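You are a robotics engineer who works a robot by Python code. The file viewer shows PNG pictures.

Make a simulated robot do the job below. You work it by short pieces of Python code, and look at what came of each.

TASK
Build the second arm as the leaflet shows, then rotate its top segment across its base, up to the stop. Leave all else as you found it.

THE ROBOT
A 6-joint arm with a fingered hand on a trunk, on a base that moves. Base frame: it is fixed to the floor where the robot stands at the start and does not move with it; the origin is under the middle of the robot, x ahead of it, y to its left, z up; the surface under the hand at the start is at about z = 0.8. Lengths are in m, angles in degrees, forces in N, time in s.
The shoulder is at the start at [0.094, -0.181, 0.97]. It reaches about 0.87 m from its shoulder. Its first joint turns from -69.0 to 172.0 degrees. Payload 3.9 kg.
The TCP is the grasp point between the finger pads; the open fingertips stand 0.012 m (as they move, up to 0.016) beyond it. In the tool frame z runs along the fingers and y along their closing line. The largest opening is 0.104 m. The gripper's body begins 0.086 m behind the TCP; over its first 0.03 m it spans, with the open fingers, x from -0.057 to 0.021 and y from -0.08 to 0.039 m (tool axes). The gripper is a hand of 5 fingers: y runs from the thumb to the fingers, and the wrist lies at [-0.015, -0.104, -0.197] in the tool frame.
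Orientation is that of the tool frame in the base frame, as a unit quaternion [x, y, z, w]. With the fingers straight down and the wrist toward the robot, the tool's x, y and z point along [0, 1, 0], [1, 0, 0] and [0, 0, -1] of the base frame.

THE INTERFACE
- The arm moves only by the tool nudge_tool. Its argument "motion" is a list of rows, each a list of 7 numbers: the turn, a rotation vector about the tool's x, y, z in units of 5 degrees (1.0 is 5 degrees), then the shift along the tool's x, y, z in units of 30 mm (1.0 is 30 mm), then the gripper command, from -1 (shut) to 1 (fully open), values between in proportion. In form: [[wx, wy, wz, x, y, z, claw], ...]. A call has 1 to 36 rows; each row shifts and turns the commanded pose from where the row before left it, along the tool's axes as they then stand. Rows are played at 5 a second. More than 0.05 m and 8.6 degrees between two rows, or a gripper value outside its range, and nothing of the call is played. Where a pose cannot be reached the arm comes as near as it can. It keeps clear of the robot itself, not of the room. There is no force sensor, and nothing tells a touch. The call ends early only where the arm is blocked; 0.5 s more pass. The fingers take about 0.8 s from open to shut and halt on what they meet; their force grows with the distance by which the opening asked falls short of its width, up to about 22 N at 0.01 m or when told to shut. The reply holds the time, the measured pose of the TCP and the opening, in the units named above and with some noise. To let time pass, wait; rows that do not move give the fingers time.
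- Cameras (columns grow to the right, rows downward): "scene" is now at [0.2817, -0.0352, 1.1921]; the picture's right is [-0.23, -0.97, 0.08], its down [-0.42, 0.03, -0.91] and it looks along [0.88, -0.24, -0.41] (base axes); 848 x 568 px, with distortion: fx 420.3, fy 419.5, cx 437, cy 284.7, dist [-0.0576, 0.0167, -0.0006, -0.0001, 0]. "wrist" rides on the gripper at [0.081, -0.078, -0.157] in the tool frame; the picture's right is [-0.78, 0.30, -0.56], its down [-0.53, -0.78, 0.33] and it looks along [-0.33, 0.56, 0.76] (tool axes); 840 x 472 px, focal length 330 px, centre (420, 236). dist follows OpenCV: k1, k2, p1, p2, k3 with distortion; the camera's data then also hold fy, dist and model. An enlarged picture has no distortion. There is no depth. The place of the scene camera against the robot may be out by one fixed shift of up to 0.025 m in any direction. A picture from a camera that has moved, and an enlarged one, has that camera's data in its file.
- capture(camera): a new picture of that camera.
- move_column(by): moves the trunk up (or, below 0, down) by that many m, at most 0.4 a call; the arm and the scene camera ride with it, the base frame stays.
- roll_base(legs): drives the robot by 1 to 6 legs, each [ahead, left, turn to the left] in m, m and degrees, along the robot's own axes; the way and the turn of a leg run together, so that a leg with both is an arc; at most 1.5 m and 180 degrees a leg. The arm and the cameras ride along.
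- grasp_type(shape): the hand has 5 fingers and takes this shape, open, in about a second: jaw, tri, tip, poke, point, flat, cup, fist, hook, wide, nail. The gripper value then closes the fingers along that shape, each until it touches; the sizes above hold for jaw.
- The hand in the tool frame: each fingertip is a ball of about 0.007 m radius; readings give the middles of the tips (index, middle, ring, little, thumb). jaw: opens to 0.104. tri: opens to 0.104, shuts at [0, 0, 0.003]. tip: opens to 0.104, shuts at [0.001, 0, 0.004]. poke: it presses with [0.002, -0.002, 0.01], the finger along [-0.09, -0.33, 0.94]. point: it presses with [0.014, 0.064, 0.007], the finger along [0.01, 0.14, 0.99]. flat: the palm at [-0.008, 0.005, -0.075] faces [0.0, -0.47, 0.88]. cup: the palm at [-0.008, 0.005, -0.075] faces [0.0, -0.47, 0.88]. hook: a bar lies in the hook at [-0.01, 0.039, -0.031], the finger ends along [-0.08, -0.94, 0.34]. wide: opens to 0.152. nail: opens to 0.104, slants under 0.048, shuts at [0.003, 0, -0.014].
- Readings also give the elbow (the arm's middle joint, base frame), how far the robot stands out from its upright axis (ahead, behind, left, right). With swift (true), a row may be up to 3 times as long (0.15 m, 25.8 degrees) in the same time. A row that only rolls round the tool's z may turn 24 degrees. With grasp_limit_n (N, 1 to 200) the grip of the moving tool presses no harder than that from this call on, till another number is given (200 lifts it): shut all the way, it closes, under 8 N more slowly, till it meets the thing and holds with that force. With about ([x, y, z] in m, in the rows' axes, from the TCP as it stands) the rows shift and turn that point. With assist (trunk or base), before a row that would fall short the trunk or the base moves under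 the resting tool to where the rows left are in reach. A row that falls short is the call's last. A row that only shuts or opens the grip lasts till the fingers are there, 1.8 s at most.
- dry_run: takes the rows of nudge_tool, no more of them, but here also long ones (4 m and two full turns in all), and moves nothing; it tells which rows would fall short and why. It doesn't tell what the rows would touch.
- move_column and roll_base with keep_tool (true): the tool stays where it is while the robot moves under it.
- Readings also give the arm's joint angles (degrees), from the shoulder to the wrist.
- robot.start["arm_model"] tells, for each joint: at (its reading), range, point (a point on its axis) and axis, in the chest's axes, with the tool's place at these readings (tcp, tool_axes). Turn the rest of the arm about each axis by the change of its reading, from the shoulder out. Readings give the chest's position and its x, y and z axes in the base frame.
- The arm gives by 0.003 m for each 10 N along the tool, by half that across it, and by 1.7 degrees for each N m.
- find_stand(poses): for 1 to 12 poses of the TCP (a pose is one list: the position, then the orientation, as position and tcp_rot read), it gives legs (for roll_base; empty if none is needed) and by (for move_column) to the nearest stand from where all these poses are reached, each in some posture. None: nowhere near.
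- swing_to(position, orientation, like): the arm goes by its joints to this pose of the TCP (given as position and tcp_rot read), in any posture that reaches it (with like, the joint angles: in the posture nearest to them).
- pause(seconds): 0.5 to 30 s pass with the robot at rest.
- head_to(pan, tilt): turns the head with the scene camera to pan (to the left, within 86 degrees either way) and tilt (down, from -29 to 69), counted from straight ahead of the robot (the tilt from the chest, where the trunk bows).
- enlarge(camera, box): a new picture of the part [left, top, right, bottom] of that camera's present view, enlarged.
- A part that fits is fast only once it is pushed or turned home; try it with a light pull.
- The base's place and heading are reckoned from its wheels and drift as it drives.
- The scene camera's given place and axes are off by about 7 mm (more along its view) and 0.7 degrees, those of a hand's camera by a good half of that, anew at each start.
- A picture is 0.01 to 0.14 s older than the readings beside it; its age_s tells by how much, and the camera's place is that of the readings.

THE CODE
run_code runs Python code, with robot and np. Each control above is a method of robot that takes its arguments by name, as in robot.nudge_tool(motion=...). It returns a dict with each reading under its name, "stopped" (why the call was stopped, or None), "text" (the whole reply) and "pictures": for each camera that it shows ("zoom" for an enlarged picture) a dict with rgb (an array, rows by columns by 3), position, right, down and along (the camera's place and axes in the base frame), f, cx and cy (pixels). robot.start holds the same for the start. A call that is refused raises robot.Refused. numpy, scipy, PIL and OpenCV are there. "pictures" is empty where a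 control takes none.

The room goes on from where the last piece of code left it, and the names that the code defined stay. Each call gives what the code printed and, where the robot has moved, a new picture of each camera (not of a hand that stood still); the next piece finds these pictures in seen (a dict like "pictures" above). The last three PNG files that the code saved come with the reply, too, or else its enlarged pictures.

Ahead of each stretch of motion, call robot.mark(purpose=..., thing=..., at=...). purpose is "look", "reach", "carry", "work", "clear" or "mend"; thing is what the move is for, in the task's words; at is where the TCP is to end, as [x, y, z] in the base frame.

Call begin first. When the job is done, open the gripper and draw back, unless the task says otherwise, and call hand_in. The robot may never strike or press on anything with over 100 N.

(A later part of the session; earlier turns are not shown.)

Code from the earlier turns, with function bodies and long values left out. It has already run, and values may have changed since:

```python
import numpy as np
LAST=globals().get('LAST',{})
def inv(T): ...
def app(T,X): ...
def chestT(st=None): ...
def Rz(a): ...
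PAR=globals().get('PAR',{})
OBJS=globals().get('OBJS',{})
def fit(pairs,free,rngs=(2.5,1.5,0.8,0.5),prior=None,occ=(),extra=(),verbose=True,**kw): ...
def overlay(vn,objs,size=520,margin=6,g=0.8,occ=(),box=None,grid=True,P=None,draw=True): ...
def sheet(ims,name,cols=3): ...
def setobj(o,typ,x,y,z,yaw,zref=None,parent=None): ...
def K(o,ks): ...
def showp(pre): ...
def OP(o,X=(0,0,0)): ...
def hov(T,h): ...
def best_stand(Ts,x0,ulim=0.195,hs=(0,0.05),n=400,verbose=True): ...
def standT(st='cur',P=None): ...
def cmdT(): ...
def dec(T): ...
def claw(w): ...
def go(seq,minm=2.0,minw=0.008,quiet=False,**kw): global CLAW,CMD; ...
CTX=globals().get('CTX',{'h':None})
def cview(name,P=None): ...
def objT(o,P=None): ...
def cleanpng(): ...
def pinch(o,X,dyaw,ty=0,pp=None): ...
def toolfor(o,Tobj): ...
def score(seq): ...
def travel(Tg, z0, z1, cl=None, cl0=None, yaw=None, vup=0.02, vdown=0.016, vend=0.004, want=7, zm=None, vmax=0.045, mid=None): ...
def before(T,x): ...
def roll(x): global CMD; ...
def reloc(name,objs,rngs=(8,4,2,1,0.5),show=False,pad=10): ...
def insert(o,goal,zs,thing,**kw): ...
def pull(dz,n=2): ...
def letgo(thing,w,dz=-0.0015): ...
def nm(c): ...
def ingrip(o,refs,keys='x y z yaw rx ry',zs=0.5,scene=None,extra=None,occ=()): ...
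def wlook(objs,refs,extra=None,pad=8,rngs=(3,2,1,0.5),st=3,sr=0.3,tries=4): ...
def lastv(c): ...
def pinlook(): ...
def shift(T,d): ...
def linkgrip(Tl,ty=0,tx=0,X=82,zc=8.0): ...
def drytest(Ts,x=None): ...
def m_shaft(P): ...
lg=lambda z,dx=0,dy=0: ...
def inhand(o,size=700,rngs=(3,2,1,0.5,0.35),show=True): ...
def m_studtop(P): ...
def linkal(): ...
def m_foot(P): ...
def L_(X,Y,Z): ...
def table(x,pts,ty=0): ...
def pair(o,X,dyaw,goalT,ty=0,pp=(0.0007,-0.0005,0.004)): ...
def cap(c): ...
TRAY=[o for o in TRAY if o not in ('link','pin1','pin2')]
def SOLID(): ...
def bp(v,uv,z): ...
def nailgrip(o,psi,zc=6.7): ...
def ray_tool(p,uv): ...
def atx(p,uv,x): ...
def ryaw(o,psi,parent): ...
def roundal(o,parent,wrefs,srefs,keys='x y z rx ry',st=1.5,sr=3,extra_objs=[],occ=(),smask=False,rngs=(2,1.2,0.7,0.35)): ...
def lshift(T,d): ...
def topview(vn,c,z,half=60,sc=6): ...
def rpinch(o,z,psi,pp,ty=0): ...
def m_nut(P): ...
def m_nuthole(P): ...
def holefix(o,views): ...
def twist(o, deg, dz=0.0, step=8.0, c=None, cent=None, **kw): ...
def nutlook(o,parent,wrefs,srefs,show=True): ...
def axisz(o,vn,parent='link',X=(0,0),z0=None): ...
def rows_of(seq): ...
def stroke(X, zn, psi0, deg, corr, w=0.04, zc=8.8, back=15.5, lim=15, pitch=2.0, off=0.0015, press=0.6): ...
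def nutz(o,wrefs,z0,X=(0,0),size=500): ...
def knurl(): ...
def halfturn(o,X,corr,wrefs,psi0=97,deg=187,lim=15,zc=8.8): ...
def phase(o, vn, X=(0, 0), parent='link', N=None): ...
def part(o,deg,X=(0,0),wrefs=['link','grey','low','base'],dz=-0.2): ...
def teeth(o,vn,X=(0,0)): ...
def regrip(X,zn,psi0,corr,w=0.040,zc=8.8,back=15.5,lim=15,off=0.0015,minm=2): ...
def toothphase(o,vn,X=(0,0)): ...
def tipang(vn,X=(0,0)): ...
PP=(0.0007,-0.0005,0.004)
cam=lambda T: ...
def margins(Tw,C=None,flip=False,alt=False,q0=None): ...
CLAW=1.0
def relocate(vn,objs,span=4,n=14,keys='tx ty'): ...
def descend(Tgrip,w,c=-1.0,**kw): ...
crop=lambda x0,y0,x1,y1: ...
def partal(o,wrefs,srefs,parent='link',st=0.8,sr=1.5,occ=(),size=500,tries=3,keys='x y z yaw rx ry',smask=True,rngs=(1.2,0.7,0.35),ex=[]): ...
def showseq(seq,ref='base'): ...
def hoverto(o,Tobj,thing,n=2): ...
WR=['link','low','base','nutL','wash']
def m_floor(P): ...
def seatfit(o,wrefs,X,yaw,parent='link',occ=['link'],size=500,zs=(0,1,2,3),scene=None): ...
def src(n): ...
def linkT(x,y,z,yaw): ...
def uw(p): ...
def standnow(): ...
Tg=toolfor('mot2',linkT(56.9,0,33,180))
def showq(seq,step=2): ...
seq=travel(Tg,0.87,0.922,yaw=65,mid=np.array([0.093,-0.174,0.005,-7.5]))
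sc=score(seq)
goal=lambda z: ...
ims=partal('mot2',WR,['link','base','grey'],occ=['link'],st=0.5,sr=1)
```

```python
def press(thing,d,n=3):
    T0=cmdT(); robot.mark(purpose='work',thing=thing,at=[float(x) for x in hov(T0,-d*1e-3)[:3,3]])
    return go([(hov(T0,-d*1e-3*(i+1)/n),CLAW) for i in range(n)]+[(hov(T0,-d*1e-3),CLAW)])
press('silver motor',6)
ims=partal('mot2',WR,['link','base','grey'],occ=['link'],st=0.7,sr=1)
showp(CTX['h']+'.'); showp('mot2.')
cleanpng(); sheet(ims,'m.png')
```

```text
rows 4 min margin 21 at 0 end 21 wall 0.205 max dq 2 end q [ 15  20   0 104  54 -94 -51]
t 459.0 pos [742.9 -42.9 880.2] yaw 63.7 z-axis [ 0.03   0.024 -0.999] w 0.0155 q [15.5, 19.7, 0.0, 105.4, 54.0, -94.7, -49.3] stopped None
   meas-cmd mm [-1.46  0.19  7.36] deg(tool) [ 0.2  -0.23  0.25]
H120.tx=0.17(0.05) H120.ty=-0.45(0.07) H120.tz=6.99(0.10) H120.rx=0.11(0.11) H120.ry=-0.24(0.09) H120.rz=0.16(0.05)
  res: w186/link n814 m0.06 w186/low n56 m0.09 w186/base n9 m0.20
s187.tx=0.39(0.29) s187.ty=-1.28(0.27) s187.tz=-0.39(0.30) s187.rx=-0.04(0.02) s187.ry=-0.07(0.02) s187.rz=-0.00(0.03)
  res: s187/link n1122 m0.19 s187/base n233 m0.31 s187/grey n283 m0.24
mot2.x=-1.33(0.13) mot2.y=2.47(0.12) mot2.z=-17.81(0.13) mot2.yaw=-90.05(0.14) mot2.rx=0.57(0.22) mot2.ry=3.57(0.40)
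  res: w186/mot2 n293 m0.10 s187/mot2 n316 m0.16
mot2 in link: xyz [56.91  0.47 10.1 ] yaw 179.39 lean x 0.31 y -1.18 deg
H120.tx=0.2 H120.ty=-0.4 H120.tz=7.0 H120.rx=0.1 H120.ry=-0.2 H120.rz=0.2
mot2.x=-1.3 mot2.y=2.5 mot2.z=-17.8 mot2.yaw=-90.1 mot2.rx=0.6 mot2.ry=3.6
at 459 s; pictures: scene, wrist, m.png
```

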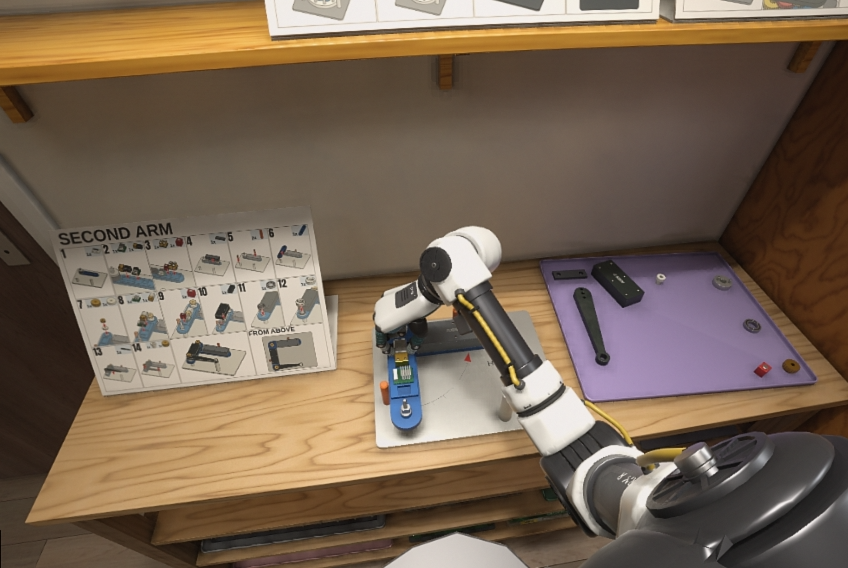

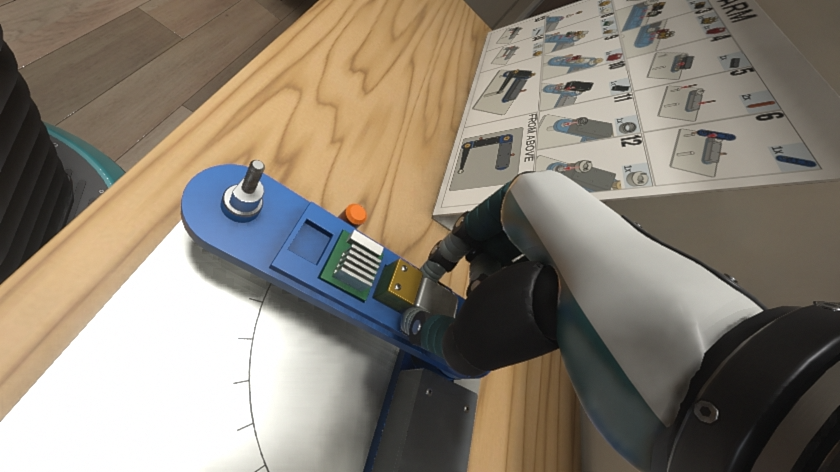

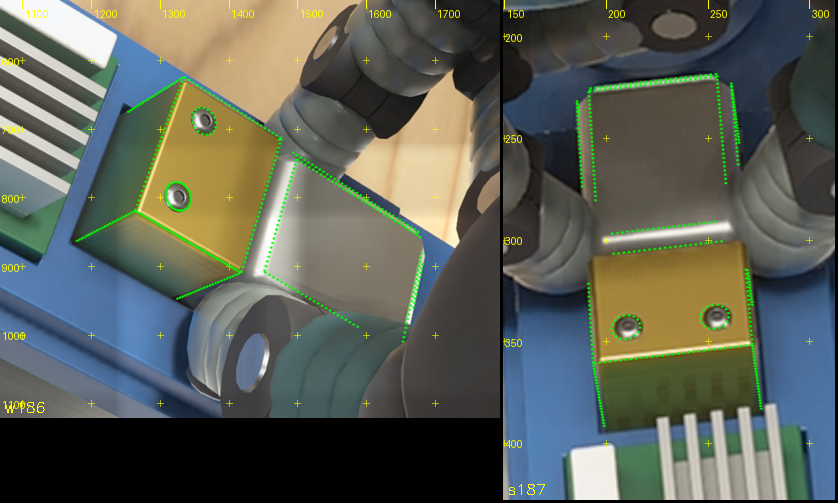

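```python
robot.mark(purpose='work',thing='silver motor',at=[float(x) for x in hov(cmdT(),0.0095)[:3,3]])
pull(9.3,3)
ims=partal('mot2',WR,['link','base','grey'],occ=['link'],st=0.7,sr=1)
showp(CTX['h']+'.'); showp('mot2.')
cleanpng(); sheet(ims,'m.png')
```

```text
rows 4 min margin 20 at 2 end 20 wall 0.205 max dq 2 end q [ 16  20   0 104  55 -95 -50]
pull 9.3 mm: hand moved [ 0.  -0.1  0.5] w 0.0154
H121.tx=0.02(0.05) H121.ty=-0.49(0.07) H121.tz=-1.78(0.10) H121.rx=0.31(0.11) H121.ry=0.01(0.09) H121.rz=0.14(0.05)
  res: w188/link n813 m0.06 w188/low n56 m0.12 w188/base n12 m0.09
s189.tx=0.44(0.29) s189.ty=-1.39(0.27) s189.tz=-0.64(0.29) s189.rx=-0.04(0.02) s189.ry=-0.08(0.02) s189.rz=-0.04(0.03)
  res: s189/link n1059 m0.15 s189/base n253 m0.34 s189/grey n299 m0.24
mot2.x=-1.48(0.12) mot2.y=2.41(0.12) mot2.z=-18.06(0.14) mot2.yaw=-89.82(0.15) mot2.rx=0.28(0.23) mot2.ry=4.31(0.37)
  res: w188/mot2 n299 m0.13 s189/mot2 n321 m0.15
mot2 in link: xyz [57.06  0.7  10.38] yaw 179.59 lean x 0.28 y -1.85 deg
H121.tx=0.0 H121.ty=-0.5 H121.tz=-1.8 H121.rx=0.3 H121.ry=0.0 H121.rz=0.1
mot2.x=-1.5 mot2.y=2.4 mot2.z=-18.1 mot2.yaw=-89.8 mot2.rx=0.3 mot2.ry=4.3
at 460 s; pictures: scene, wrist, m.png
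```

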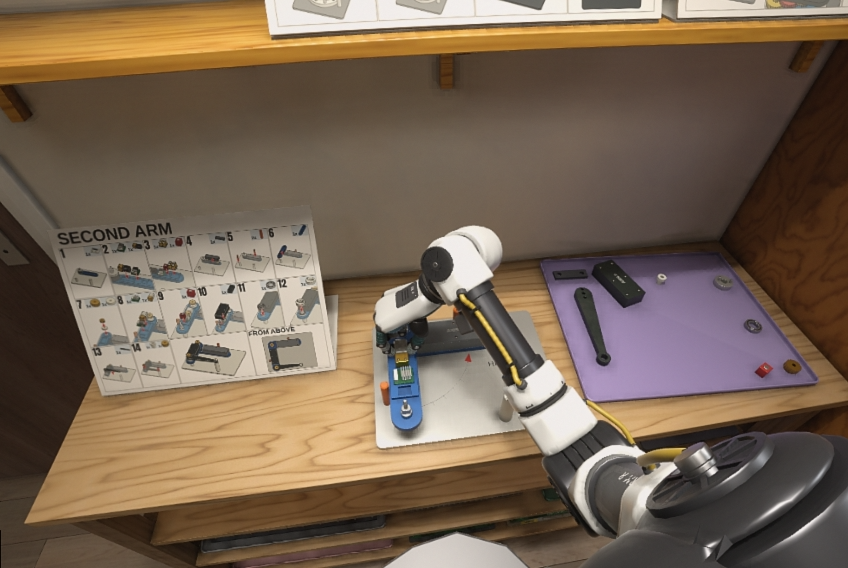

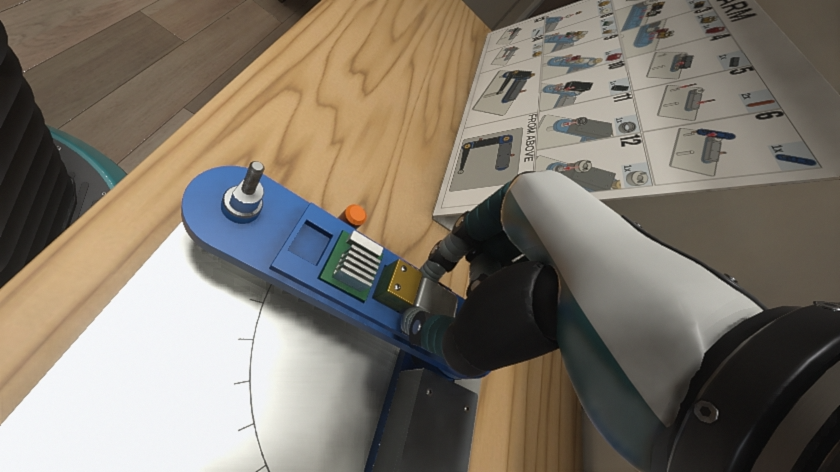

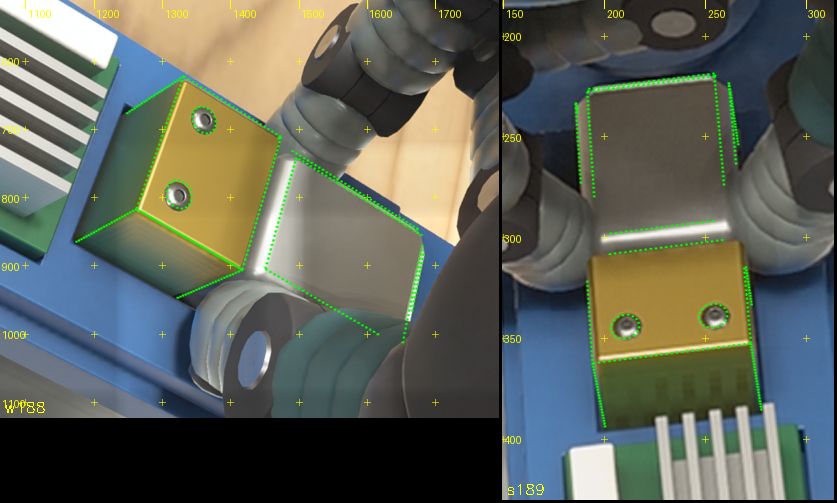

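```python
def zcheck(o,vs,X,yaw,occ=['link'],keys='x z yaw',parent='link'):
    for v in vs:
        cview(v); setobj('chk',OBJS[o],X[0],X[1],X[2],yaw,parent=parent)
        fit([(v,'chk')],K('chk',keys),rngs=(0.8,0.5,0.3),occ=occ,verbose=False); print(v,' '.join('%s=%.2f'%(k,PAR['chk.'+k]) for k in keys.split()))
    cview(vs[-1])
zcheck('mot2',['w184','w186','w188'],(56.9,0,10.1),180)
zcheck('mot2',['w184','w186','w188'],(56.9,0,10.1),180,keys='x y z yaw')
zcheck('mot2',['s185','s187','s189'],(56.9,0,10.1),180,keys='y z yaw'); cview('w188')
```

```text
w184 x=56.86 z=10.41 yaw=179.57
w186 x=56.81 z=9.80 yaw=179.68
w188 x=56.81 z=9.81 yaw=179.68
w184 x=56.44 y=-0.54 z=9.58 yaw=179.70
w186 x=56.13 y=-1.16 z=8.48 yaw=180.41
w188 x=56.30 y=-0.88 z=8.82 yaw=180.11
s185 y=0.24 z=10.29 yaw=180.03
s187 y=0.17 z=9.63 yaw=179.37
s189 y=0.19 z=9.72 yaw=179.50
at 460 s; pictures: none, as the robot has not moved
```

```python
setobj('mot2','mot2',56.9,0,9.8,180,parent='link')
pts=[('red2',OP('red2',(0,0,18))),('black',OP('black',(0,0,24))),('pock3',L_(124.6,0,28)),('cover',L_(82.8,0,34))]
for x in [standnow(),(-0.04,0.143,7),(0.151,0.203,15.6),(0.06,0.18,12)]:
    print(np.round(x,3)); table(x,pts)
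```

```text
[ 0.183  0.294 -0.679]
psi    -130 -120 -110 -100  -90  -80  -70  -60  -50  -40  -30  -20  -10    0   10   20   30   40   50   60   70   80   90  100  110  120  130
red2      .    .    .    .    .    .    .    .    .    .    .   -5    .    .    .    .    .    .    .    .    .    .    .    .    .    .    .
black     .    .   -6   11   27   36   40   39   35   30   22   10    .    .    .    .    .    .    .    .    .    .    .    .    .    .    .
pock3     .    .   -4   -6   -8    .    .    .    .    .   -7   -3    1    7   12   12   12   13   15   15   11    6    0   -6    .    .    .
cover     .    .   -4   -1   -2   -3   -3   -3   -3   -1    1    4    9   14   18   18   19   19   17   15   10    5    0   -6    .    .    .
[-0.04   0.143  7.   ]
psi    -130 -120 -110 -100  -90  -80  -70  -60  -50  -40  -30  -20  -10    0   10   20   30   40   50   60   70   80   90  100  110  120  130
red2      .   -6   18   26   24   19    9   -7    .    .    0    9    .    .    .    .    .    .    .    .    .    .    .    .    .    .    .
black     .    .    .    .    .    .    .    .    .    .    .    .    .    .    .    .    .    .    .    .    .    .    .    .    .    .    .
pock3     .    .    .    .    .    9    9    9   10   11   12   13   15   18   20   22   24   26   27   28   18   -6    .    .    .    .    .
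cover     .    .    .    .    .    .   -3   12   13   14   15   16   18   20   22   24   26   27   14    .    .    .    .    .    .    .    .
[ 0.151  0.203 15.6  ]
psi    -130 -120 -110 -100  -90  -80  -70  -60  -50  -40  -30  -20  -10    0   10   20   30   40   50   60   70   80   90  100  110  120  130
red2      .    .    .    .    .    .    .    .    .    .    .    .    .    .    .    .    .    .    .    .    .    .    .    .    .    .    .
black     .    6   17   27   24   16    .    .    .    .    .    .   -3    6   -3    .    .    .    .    .    .    .    .    .    .    .    .
pock3     .    .    .   -8   -2    3    2    1    2    3    4    7   11   16   15   14   14   14   16   19   22   23   16    9    2   -5    .
cover     .    .    .   -8   -3    2    7    8    9   10   12   15   19   21   20   20   20   21   23   26   26   21   14    7    0   -6    .
[ 0.06  0.18 12.  ]
psi    -130 -120 -110 -100  -90  -80  -70  -60  -50  -40  -30  -20  -10    0   10   20   30   40   50   60   70   80   90  100  110  120  130
red2      .    .    .    .    .    .    .    .    .    .    .    .    .    .    .    .    .    .    .    .    .    .    .    .    .    .    .
black     .    .    .    .    .    .    .    .    .    .    .    .    .    .    .    .    .    .    .    .    .    .    .    .    .    .    .
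pock3     .    .   -5   -1    3    7    8    8    9   10   11   14   17   20   24   27   27   26   24   22   18   13    8    2   -2   -7    .
cover    -5   -4   -1    1    5    9   12   12   13   15   16   19   21   24   28   29   29   28   25   22   18   13    8    4    0   -3   -8
at 460 s; pictures: none, as the robot has not moved
```

```python
Pr=pair('red2',(0,0,14),90,linkT(124.6,0,10,180)); Pr2=pair('red2',(0,0,14),-90,linkT(124.6,0,10,0))
xa=best_stand(Pr,(-0.04,0.143,7)); xb=best_stand(Pr2,(0.069,0.016,11.6))
for P_,x in((Pr,xa),(Pr2,xb)):
    Tb=before(hov(P_[0],0.06),x); print(dec(Tb).round(3),uw(Tb[:3,3]),margins(np.array([Tb]),standT()@chestT())[1:3])
print(uw(OP('red2',(0,0,0))),uw(OP('nutR',(0,0,0))))
```

```text
[-0.039  0.152  4.748] [28. 26.]
[ 0.024 -0.042 14.81 ] [12. 18.]
[  0.569  -0.59    0.882 -97.128   0.      0.   ] [ 0.765 -0.293  0.882] (array([27.4493]), array([0.1252]))
[ 0.508 -0.437  0.882 72.809  0.     0.   ] [ 0.646 -0.181  0.882] (array([11.0433]), array([0.2005]))
[ 0.595 -0.377  0.804] [ 0.594 -0.437  0.804]
at 460 s; pictures: none, as the robot has not moved
```

```python
letgo('silver motor',0.034,dz=-0.002)
xs=xa.copy()
Th=hov(Pr[0],0.05); Tb=before(Th,xs)
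seq=travel(Tb,0.915,0.875,cl=claw(0.04),yaw=-97,want=13)
showseq(seq); print(score(seq)); print(robot.dry_run(motion=rows_of(seq[:36]))['text'][:150])
```

```text
rows 1 min margin 21 at 0 end 21 wall 0.205 max dq 2 end q [ 16  20   0 104  55 -94 -50]
bend [  0.025  -0.028   0.    -51.215]
[-1, -55, 85]64 [4, -54, 102]62 [16, -51, 104]57 [32, -47, 103]49 [50, -43, 102]41 [68, -38, 101]34 [86, -34, 99]26 [104, -30, 98]18 [122, -25, 97]10 [140, -21, 96]2 [158, -17, 95]-6 [176, -13, 93]-14 [194, -8, 92]-22 [212, -4, 91]-30 [230, 0, 90]-38 [248, 5, 89]-46 [266, 9, 87]-54 [284, 13, 86]-62 [315, 17, 84]-69 [359, 18, 81]-74 [403, 18, 77]-79 [448, 19, 74]-84 [489, 20, 71]-88 [521, 20, 69]-92 [546, 20, 67]-95 [562, 21, 65]-96 [568, 21, 62]-97
(np.float64(19.138084081427664), np.float64(0.125188808617729), np.float64(8.815701341715595))
every row is in reach
fingertips at the last pose, as now bent (base frame): [[0.563, -0.616, 0.868], [0.557, -0.588, 0.928], [0.541, -0.584, 0.935],
at 461 s; pictures: scene, wrist
```

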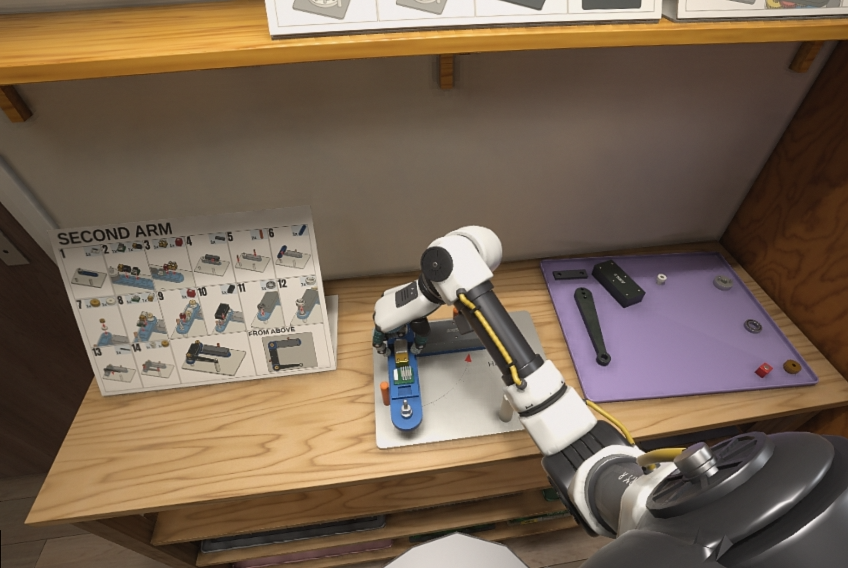

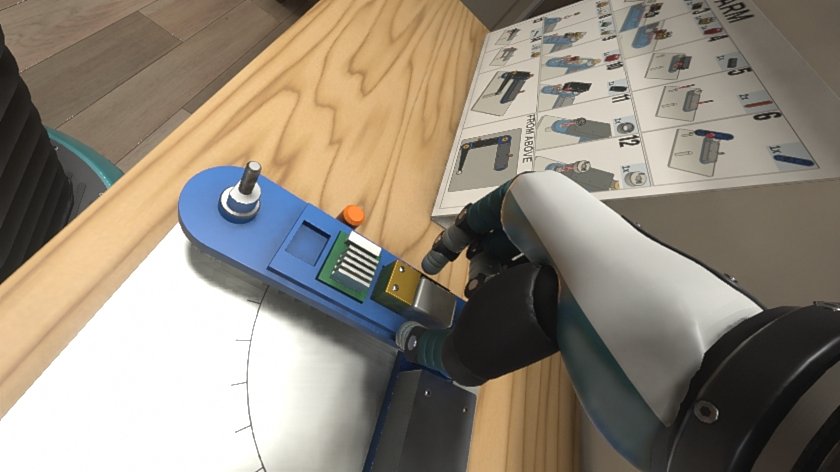

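```python
robot.mark(purpose='reach',thing='second red block',at=[float(x) for x in Pr[0][:3,3]])
go(seq)
roll(xs)
reloc(nm('s'),['base','low','grey','pin2','link'])
vn=wlook(['red2'],['red2','nutR','bear'],st=4)
cleanpng(); sheet([overlay(vn,['red2','nutR','bear'],size=800)],'m.png')
```

```text
rows 27 min margin 19 at 1 end 29 wall 0.125 max dq 9 end q [  4  59   0  60  24 -68  81]
t 466.6 pos [ 566.1 -589.6  871.2] yaw -96.8 z-axis [-0.002  0.008 -1.   ] w 0.0386 q [-1.3, 62.2, 0.0, 64.4, 27.6, -68.9, 84.6] stopped None
   meas-cmd mm [-2.36  0.05 -0.81] deg(tool) [ 0.45 -0.14 -0.37]
leg [-0.263 -0.025  5.426] asked [0.028 0.153] 4.6 got [0.031, 0.1486, 4.8] None
getcmd n 60 rms 0.44 vs tracked mm [-0.15  0.44 -0.22] deg [-0.01 -0.09 -0.11] reading-cmd [ 0.15 -0.44  0.22]
t 469.0 pos [ 385.8 -592.4  871.4] yaw -91.1 z-axis [ 0.     0.006 -1.   ] w 0.0386 q [-1.3, 62.2, 0.0, 64.4, 27.5, -68.8, 84.7] stopped None
S8.tx=0.16(0.07) S8.ty=5.91(0.05) S8.rz=0.27(0.02)
  res: s190/base n323 m0.34 s190/low n183 m0.16 s190/grey n493 m0.35 s190/pin2 n144 m0.22 s190/link n1067 m0.22
H122.tx=-1.56(0.28) H122.ty=0.63(0.15) H122.tz=-0.39(0.35) H122.rx=0.02(0.17) H122.ry=0.26(0.18) H122.rz=-0.25(0.08)
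  res: w191/red2 n233 m0.08 w191/nutR n75 m0.13 w191/bear n169 m0.05
at 469 s; pictures: scene, wrist, m.png
```

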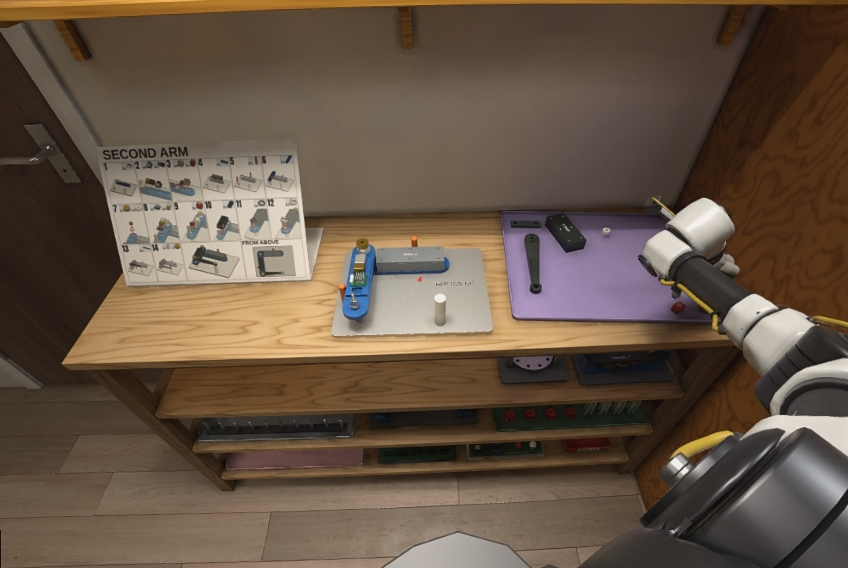

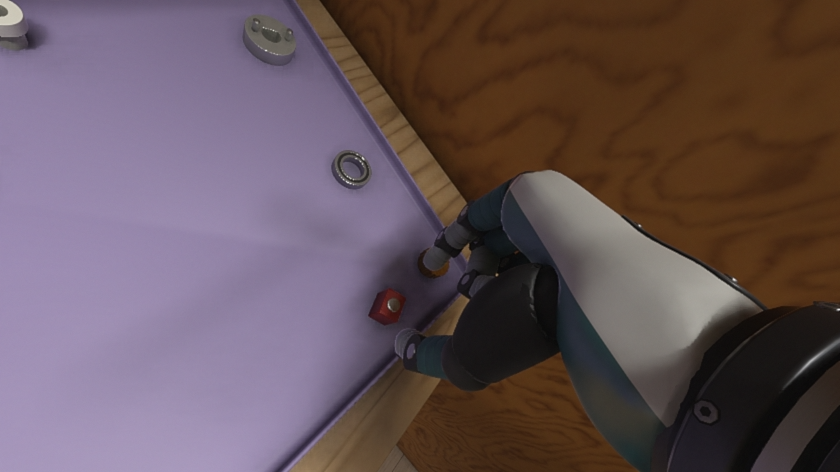

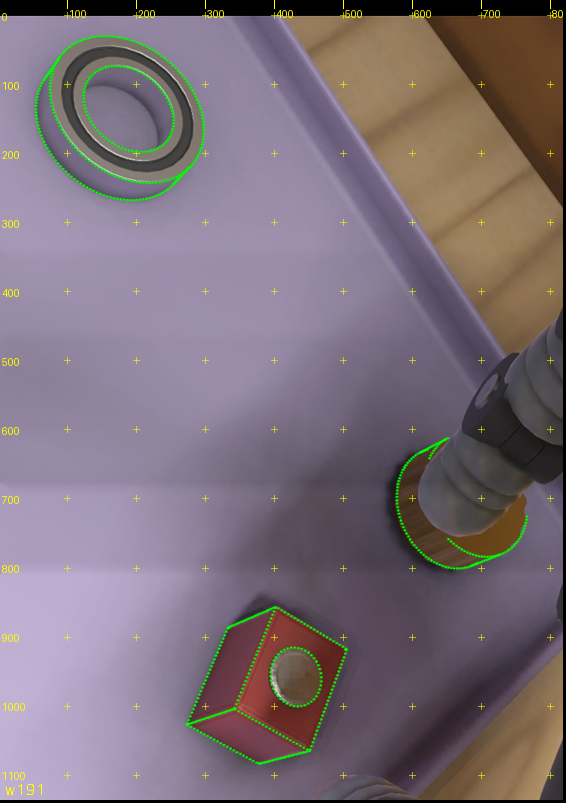

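```python
cview(vn)
Tg=pinch('red2',(0,0,14.8),90,0,PP)
robot.mark(purpose='reach',thing='second red block',at=[float(x) for x in Tg[:3,3]])
descend(Tg,0.032)
ims=ingrip('red2',['nutR','bear','hub'])
cleanpng(); sheet(ims,'m.png')
def tipsin(o):
    Lk=inv(objT(o))@objT('TIPS'); print((app(Lk,np.array(LAST['fingertips']))*1e3).round(1)[[0,1,4]].tolist())
tipsin('red2')
```

```text
rows 6 min margin 31 at 0 end 32 wall 0.102 max dq 5 end q [  9  53   0  50  17 -62  79]
t 472.6 pos [ 380.4 -594.2  824.5] yaw -91.3 z-axis [ 0.006  0.002 -1.   ] w 0.0142 q [5.4, 54.8, 0.0, 53.8, 19.8, -62.8, 81.1] stopped None
   meas-cmd mm [-0.27  0.51  1.31] deg(tool) [ 0.13  0.08 -0.12]
tips [0.0008, 0.0156, 0.0042] [-0.0013, -0.0128, 0.0025]
H123.tx=-2.05(0.29) H123.ty=1.93(0.58) H123.tz=0.11(0.80) H123.rx=-0.03(0.25) H123.ry=0.01(0.17) H123.rz=0.05(0.13)
  res: w192/bear n170 m0.06 w192/hub n39 m0.05
red2.x=378.25(0.26) red2.y=-593.85(0.32) red2.z=-0.02(0.45) red2.yaw=185.47(0.75) red2.rx=1.88(0.81) red2.ry=-0.46(0.65)
  res: w192/red2 n162 m0.09
red2.x=1.0 red2.y=-0.4 red2.z=-19.3 red2.yaw=-83.1 red2.rx=0.2 red2.ry=1.9
[[0.4, 14.1, 15.6], [6.1, -7.1, 76.5], [-0.9, -14.4, 16.3]]
at 473 s; pictures: scene, wrist, m.png
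```

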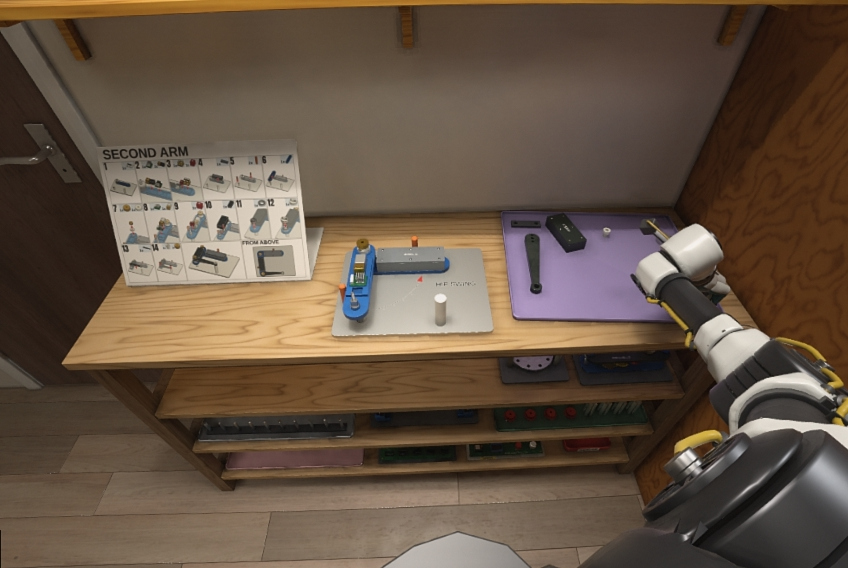

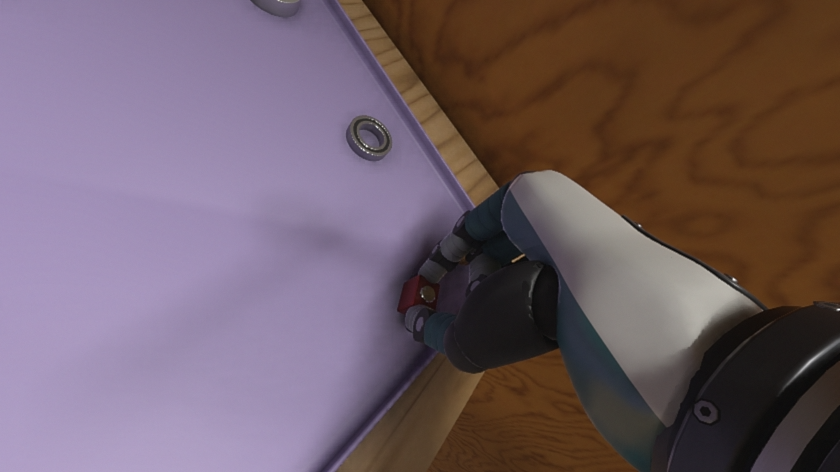

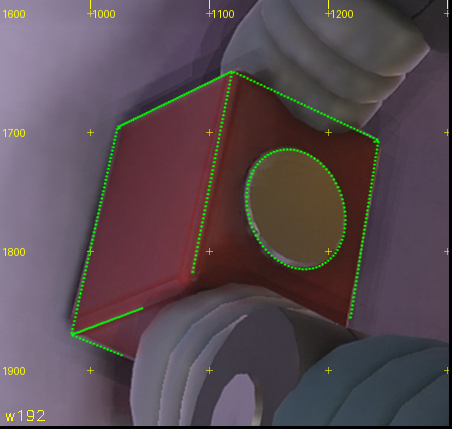

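```python
TRAY.remove('red2')
goal=lambda z:linkT(124.6,0,z,180)
Tg=toolfor('red2',goal(31))
seq=travel(Tg,0.87,0.928,yaw=60,zm=0.915,want=13)
showseq(seq); print(score(seq)); print(robot.dry_run(motion=rows_of(seq[:36]))['text'][:150])
```

```text
bend [0. 0. 0. 0.]
[654, -147, 28]-91 [652, -147, 47]-91 [638, -146, 61]-88 [612, -145, 66]-82 [578, -144, 71]-74 [544, -143, 75]-66 [510, -142, 80]-59 [476, -141, 85]-51 [442, -140, 89]-43 [408, -139, 94]-35 [374, -138, 99]-27 [339, -136, 103]-20 [305, -135, 106]-12 [271, -134, 107]-4 [237, -133, 109]4 [203, -132, 110]12 [169, -131, 111]19 [135, -130, 113]27 [101, -129, 114]35 [68, -127, 116]43 [41, -127, 117]49 [20, -126, 117]53 [5, -125, 114]57 [1, -125, 100]58 [1, -125, 92]58
(np.float64(18.19638410441673), np.float64(0.10209338205101277), np.float64(10.438862552136158))
every row is in reach
fingertips at the last pose, as now bent (base frame): [[0.688, -0.008, 0.899], [0.685, -0.029, 0.96], [0.697, -0.041, 0.967], [
at 473 s; pictures: scene, wrist
```

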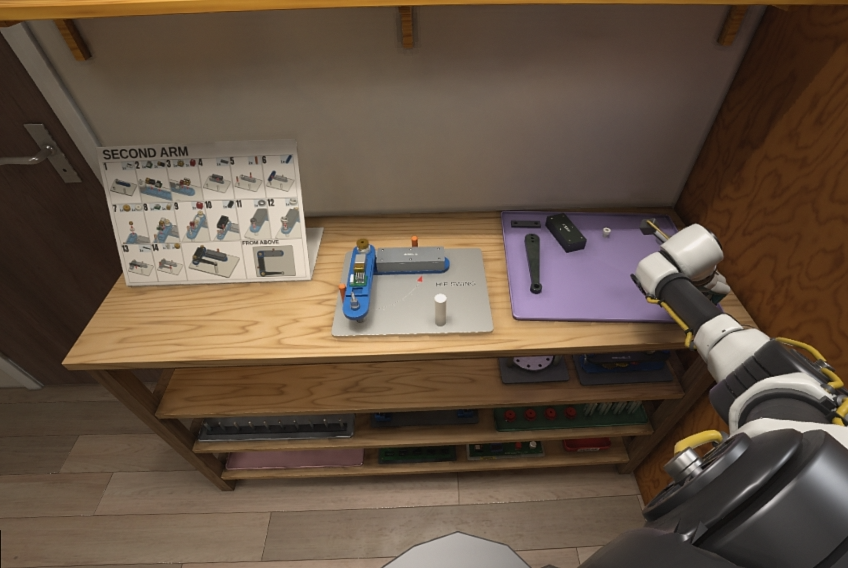

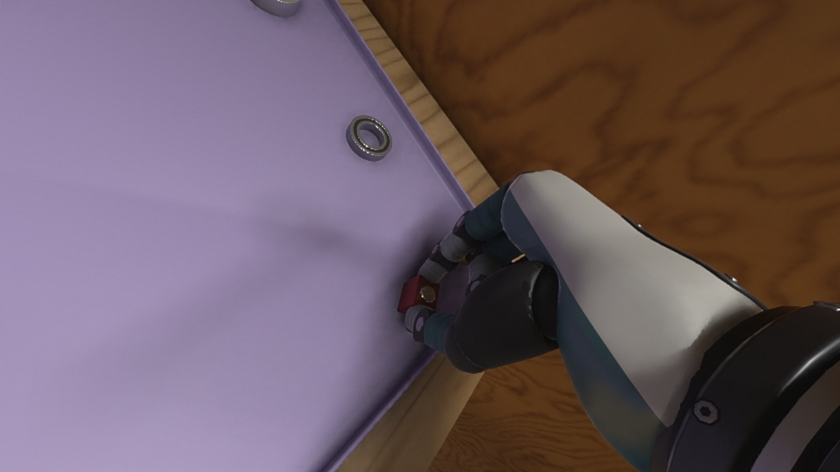

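```python
robot.mark(purpose='carry',thing='second red block',at=[float(x) for x in Tg[:3,3]])
go(seq)
ims=partal('red2',['link','base','pin1','low'],['link','base','grey'],occ=['link'],st=1,sr=3,rngs=(2,1.2,0.7,0.35))
showp(CTX['h']+'.'); showp('red2.'); tipsin('red2')
cleanpng(); sheet(ims,'m.png')
```

```text
rows 25 min margin 18 at 6 end 28 wall 0.102 max dq 10 end q [ 49   9   0  56  39 -83 -56]
t 478.3 pos [680.5 -13.4 903.5] yaw 57.6 z-axis [ 0.022  0.033 -0.999] w 0.0142 q [47.9, 9.6, 0.0, 59.0, 39.3, -83.7, -54.7] stopped None
   meas-cmd mm [0.47 1.36 1.39] deg(tool) [-0.36  0.11  0.08]
H124.tx=0.42(0.10) H124.ty=-1.00(0.08) H124.tz=0.66(0.21) H124.rx=0.58(0.10) H124.ry=-0.19(0.10) H124.rz=0.19(0.04)
  res: w193/link n608 m0.05 w193/base n11 m0.24 w193/pin1 n22 m0.19 w193/low n50 m0.08
s194.tx=0.61(0.29) s194.ty=-1.40(0.31) s194.tz=-0.87(0.34) s194.rx=0.01(0.02) s194.ry=-0.07(0.02) s194.rz=-0.07(0.03)
  res: s194/link n881 m0.11 s194/base n168 m0.26 s194/grey n288 m0.41
red2.x=0.74(0.16) red2.y=1.36(0.16) red2.z=-18.97(0.19) red2.yaw=-88.61(0.48) red2.rx=0.99(0.41) red2.ry=1.63(0.53)
  res: w193/red2 n173 m0.05 s194/red2 n153 m0.08
red2 in link: xyz [125.62   0.6   32.  ] yaw 174.73 lean x -0.87 y 0.99 deg
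H124.tx=0.4 H124.ty=-1.0 H124.tz=0.7 H124.rx=0.6 H124.ry=-0.2 H124.rz=0.2
red2.x=0.7 red2.y=1.4 red2.z=-19.0 red2.yaw=-88.6 red2.rx=1.0 red2.ry=1.6
[[0.7, 14.4, 15.2], [7.3, -5.4, 77.9], [0.0, -14.9, 15.0]]
at 478 s; pictures: scene, wrist, m.png
```

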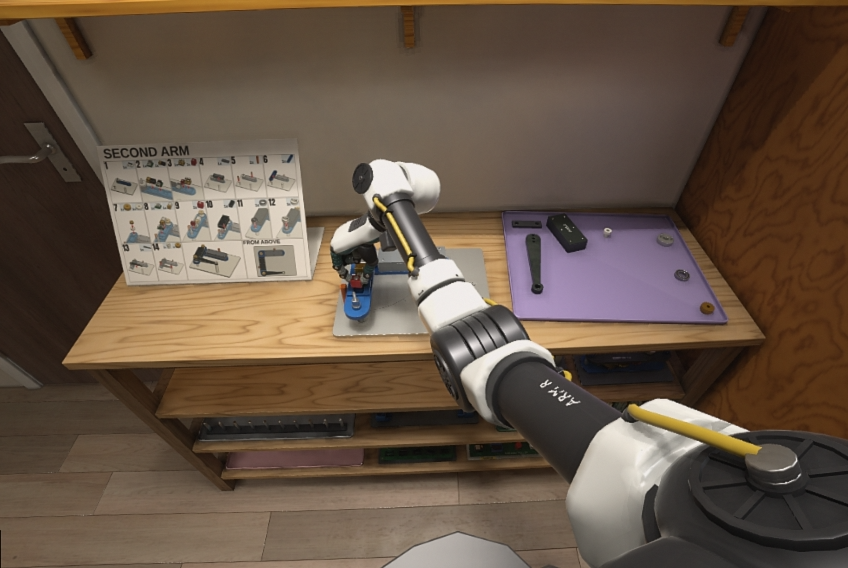

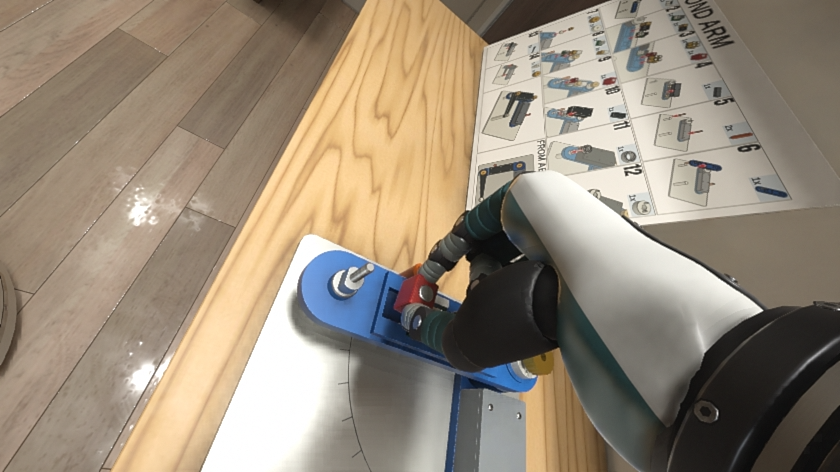

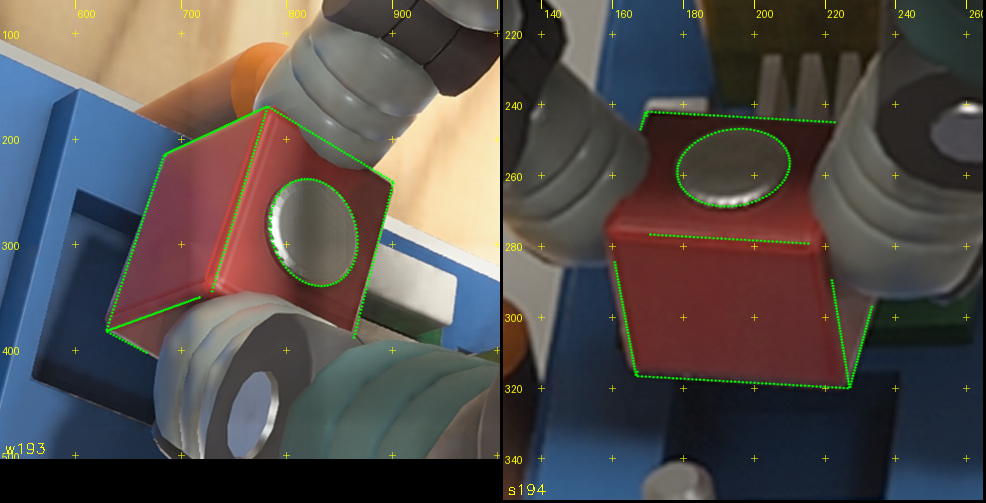

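```python
hoverto('red2',goal(18.5),'second red block')
ims=partal('red2',['link','base','low'],['link','base','grey'],occ=['link'],st=0.4,sr=1)
showp(CTX['h']+'.')
cleanpng(); sheet(ims,'m.png')
```

```text
rows 2 min margin 28 at 1 end 28 wall 0.277 max dq 8 end q [ 52   9   0  49  40 -82 -64]
t 479.1 pos [680.2 -15.  888.6] yaw 63.0 z-axis [ 0.023  0.003 -1.   ] w 0.0142 q [50.5, 9.0, 0.0, 52.4, 38.9, -83.3, -62.2] stopped None
   meas-cmd mm [-1.03 -0.8  -0.05] deg(tool) [ 0.28 -0.03  0.04]
H125.tx=0.59(0.10) H125.ty=-1.51(0.07) H125.tz=0.09(0.20) H125.rx=0.16(0.11) H125.ry=-0.23(0.10) H125.rz=0.21(0.04)
  res: w195/link n601 m0.06 w195/base n8 m0.28 w195/low n46 m0.07
s196.tx=0.67(0.30) s196.ty=-1.37(0.32) s196.tz=-0.73(0.34) s196.rx=-0.00(0.02) s196.ry=-0.06(0.02) s196.rz=-0.07(0.03)
  res: s196/link n816 m0.12 s196/base n167 m0.24 s196/grey n263 m0.36
red2.x=0.73(0.14) red2.y=1.35(0.14) red2.z=-19.01(0.19) red2.yaw=-88.89(0.46) red2.rx=0.94(0.39) red2.ry=1.79(0.47)
  res: w195/red2 n169 m0.06 s196/red2 n148 m0.10
red2 in link: xyz [124.14   0.52  17.88] yaw 179.73 lean x 0.27 y -0.52 deg
H125.tx=0.6 H125.ty=-1.5 H125.tz=0.1 H125.rx=0.2 H125.ry=-0.2 H125.rz=0.2
at 479 s; pictures: scene, wrist, m.png
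```

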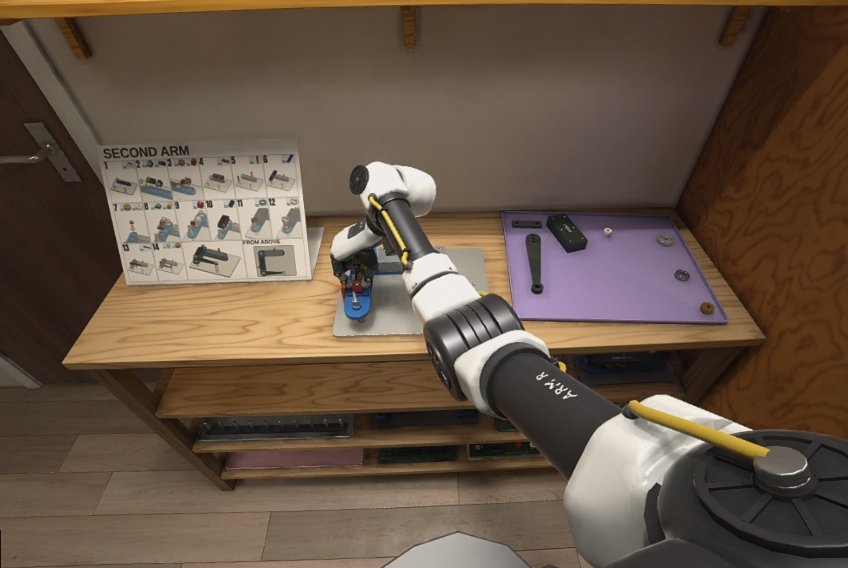

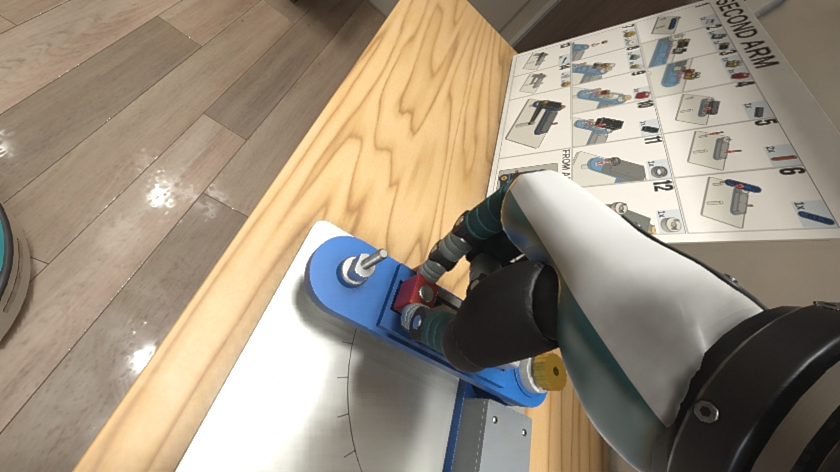

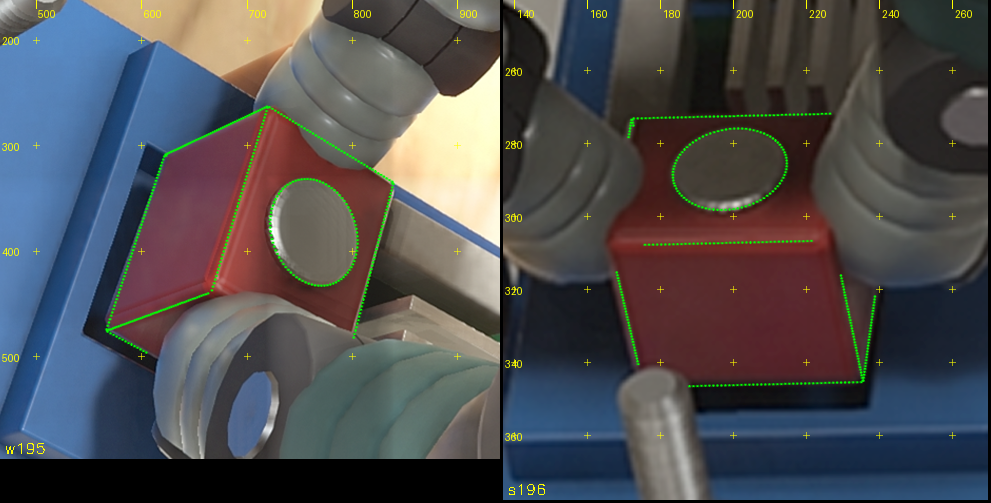

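```python
insert('red2',goal,[17,15.6,13.4,11,9],'second red block')
ims=partal('red2',['link','base','low'],['link','base','grey'],occ=['link'],st=0.4,sr=1)
showp(CTX['h']+'.'); V1=lastv('w'); print(V1)
cleanpng(); sheet(ims,'m.png')
```

```text
rows 5 min margin 28 at 4 end 28 wall 0.276 max dq 3 end q [ 52   9   0  47  40 -81 -65]
t 480.3 pos [679.9 -12.1 885.3] yaw 63.6 z-axis [ 0.033  0.017 -0.999] w 0.0145 q [50.8, 9.3, 0.0, 50.7, 40.2, -82.1, -63.8] stopped None
   meas-cmd mm [-1.17  1.63  5.54] deg(tool) [-0.17 -0.43 -0.29]
by the readings the part is at z 14.58 (asked 9.0)
H126.tx=0.87(0.10) H126.ty=-1.15(0.07) H126.tz=5.05(0.20) H126.rx=0.26(0.12) H126.ry=-0.62(0.10) H126.rz=0.51(0.04)
  res: w197/link n609 m0.06 w197/base n6 m0.17 w197/low n46 m0.11
s198.tx=0.86(0.31) s198.ty=-1.41(0.32) s198.tz=-0.85(0.35) s198.rx=-0.01(0.02) s198.ry=-0.06(0.02) s198.rz=-0.03(0.03)
  res: s198/link n809 m0.13 s198/base n166 m0.26 s198/grey n264 m0.36
red2.x=0.78(0.20) red2.y=1.13(0.18) red2.z=-18.76(0.22) red2.yaw=-90.74(0.52) red2.rx=1.00(0.52) red2.ry=0.59(0.61)
  res: w197/red2 n139 m0.06 s198/red2 n109 m0.17
red2 in link: xyz [124.2   -0.55  14.22] yaw 178.46 lean x 0.26 y 1.46 deg
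H126.tx=0.9 H126.ty=-1.2 H126.tz=5.1 H126.rx=0.3 H126.ry=-0.6 H126.rz=0.5
w197
at 480 s; pictures: scene, wrist, m.png
```

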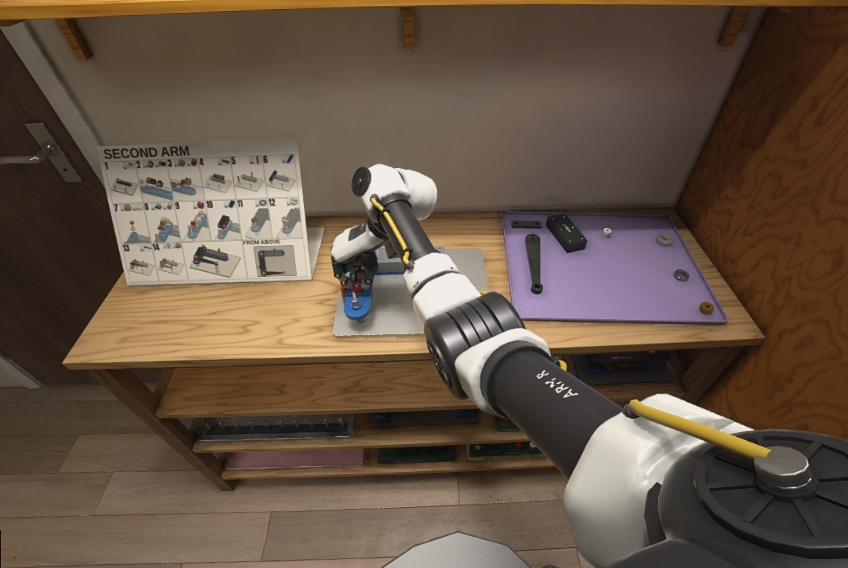

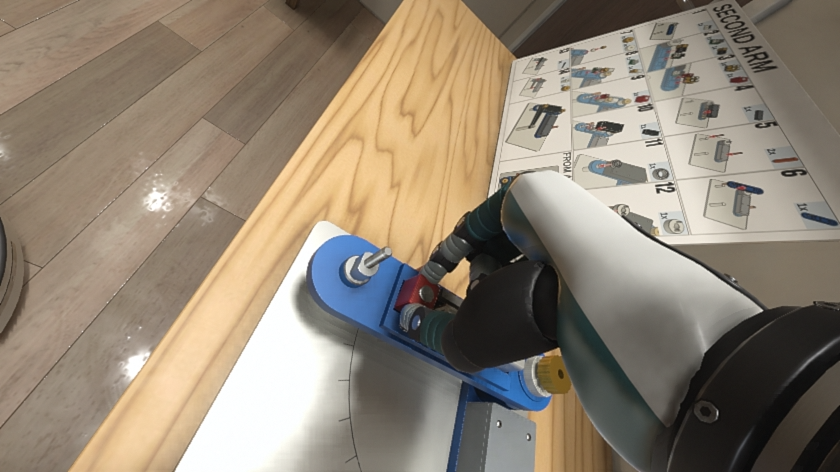

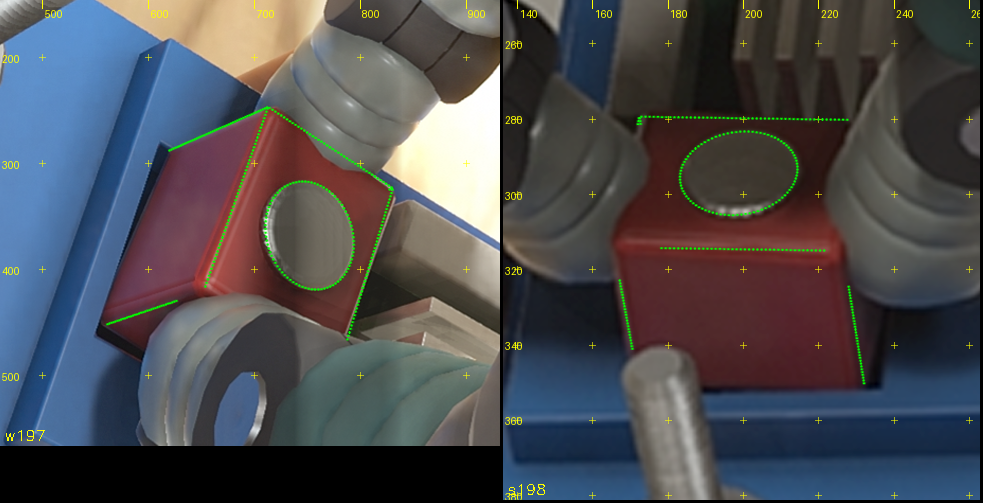

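```python
T0=cmdT()
def ls(T,d,yaw=0):
    T2=lshift(T,d)
    if yaw:
        T2=T2.copy(); T2[:3,:3]=Rz(yaw)@T2[:3,:3]
    return T2
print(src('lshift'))
seq=[(ls(T0,(0.1,0.2,2.5),0.3),CLAW),(ls(T0,(0.3,0.7,4.6),0.8),CLAW),(ls(T0,(0.35,0.85,4.2),1.0),CLAW),(ls(T0,(0.35,0.85,2.2),1.0),CLAW),(ls(T0,(0.35,0.8,0),1.0),CLAW)]
robot.mark(purpose='mend',thing='second red block',at=[float(x) for x in seq[-1][0][:3,3]])
go(seq)
ims=partal('red2',['link','base','low'],['link','base','grey'],occ=['link'],st=0.4,sr=1)
showp(CTX['h']+'.'); V1=lastv('w')
cleanpng(); sheet(ims,'m.png')
```

```text
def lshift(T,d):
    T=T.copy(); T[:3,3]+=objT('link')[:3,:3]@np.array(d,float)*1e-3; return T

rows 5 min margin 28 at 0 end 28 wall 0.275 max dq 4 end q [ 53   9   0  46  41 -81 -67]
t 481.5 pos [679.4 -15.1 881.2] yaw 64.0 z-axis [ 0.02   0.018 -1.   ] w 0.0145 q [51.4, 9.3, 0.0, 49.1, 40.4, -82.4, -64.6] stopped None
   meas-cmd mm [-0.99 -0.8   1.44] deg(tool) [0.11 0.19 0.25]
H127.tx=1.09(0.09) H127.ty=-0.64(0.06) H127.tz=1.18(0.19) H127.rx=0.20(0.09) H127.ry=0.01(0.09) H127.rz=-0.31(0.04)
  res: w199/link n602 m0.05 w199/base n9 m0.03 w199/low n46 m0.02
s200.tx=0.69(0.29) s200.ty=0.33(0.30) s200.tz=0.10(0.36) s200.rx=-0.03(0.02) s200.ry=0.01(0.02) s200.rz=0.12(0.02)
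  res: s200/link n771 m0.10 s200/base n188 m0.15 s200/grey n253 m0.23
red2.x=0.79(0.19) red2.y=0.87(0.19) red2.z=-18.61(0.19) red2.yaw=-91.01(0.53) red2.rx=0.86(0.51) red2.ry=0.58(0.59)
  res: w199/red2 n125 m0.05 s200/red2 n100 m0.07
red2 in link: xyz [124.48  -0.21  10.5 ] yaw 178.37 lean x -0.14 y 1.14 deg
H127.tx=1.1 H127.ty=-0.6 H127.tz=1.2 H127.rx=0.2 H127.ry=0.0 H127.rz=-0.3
at 482 s; pictures: scene, wrist, m.png
```

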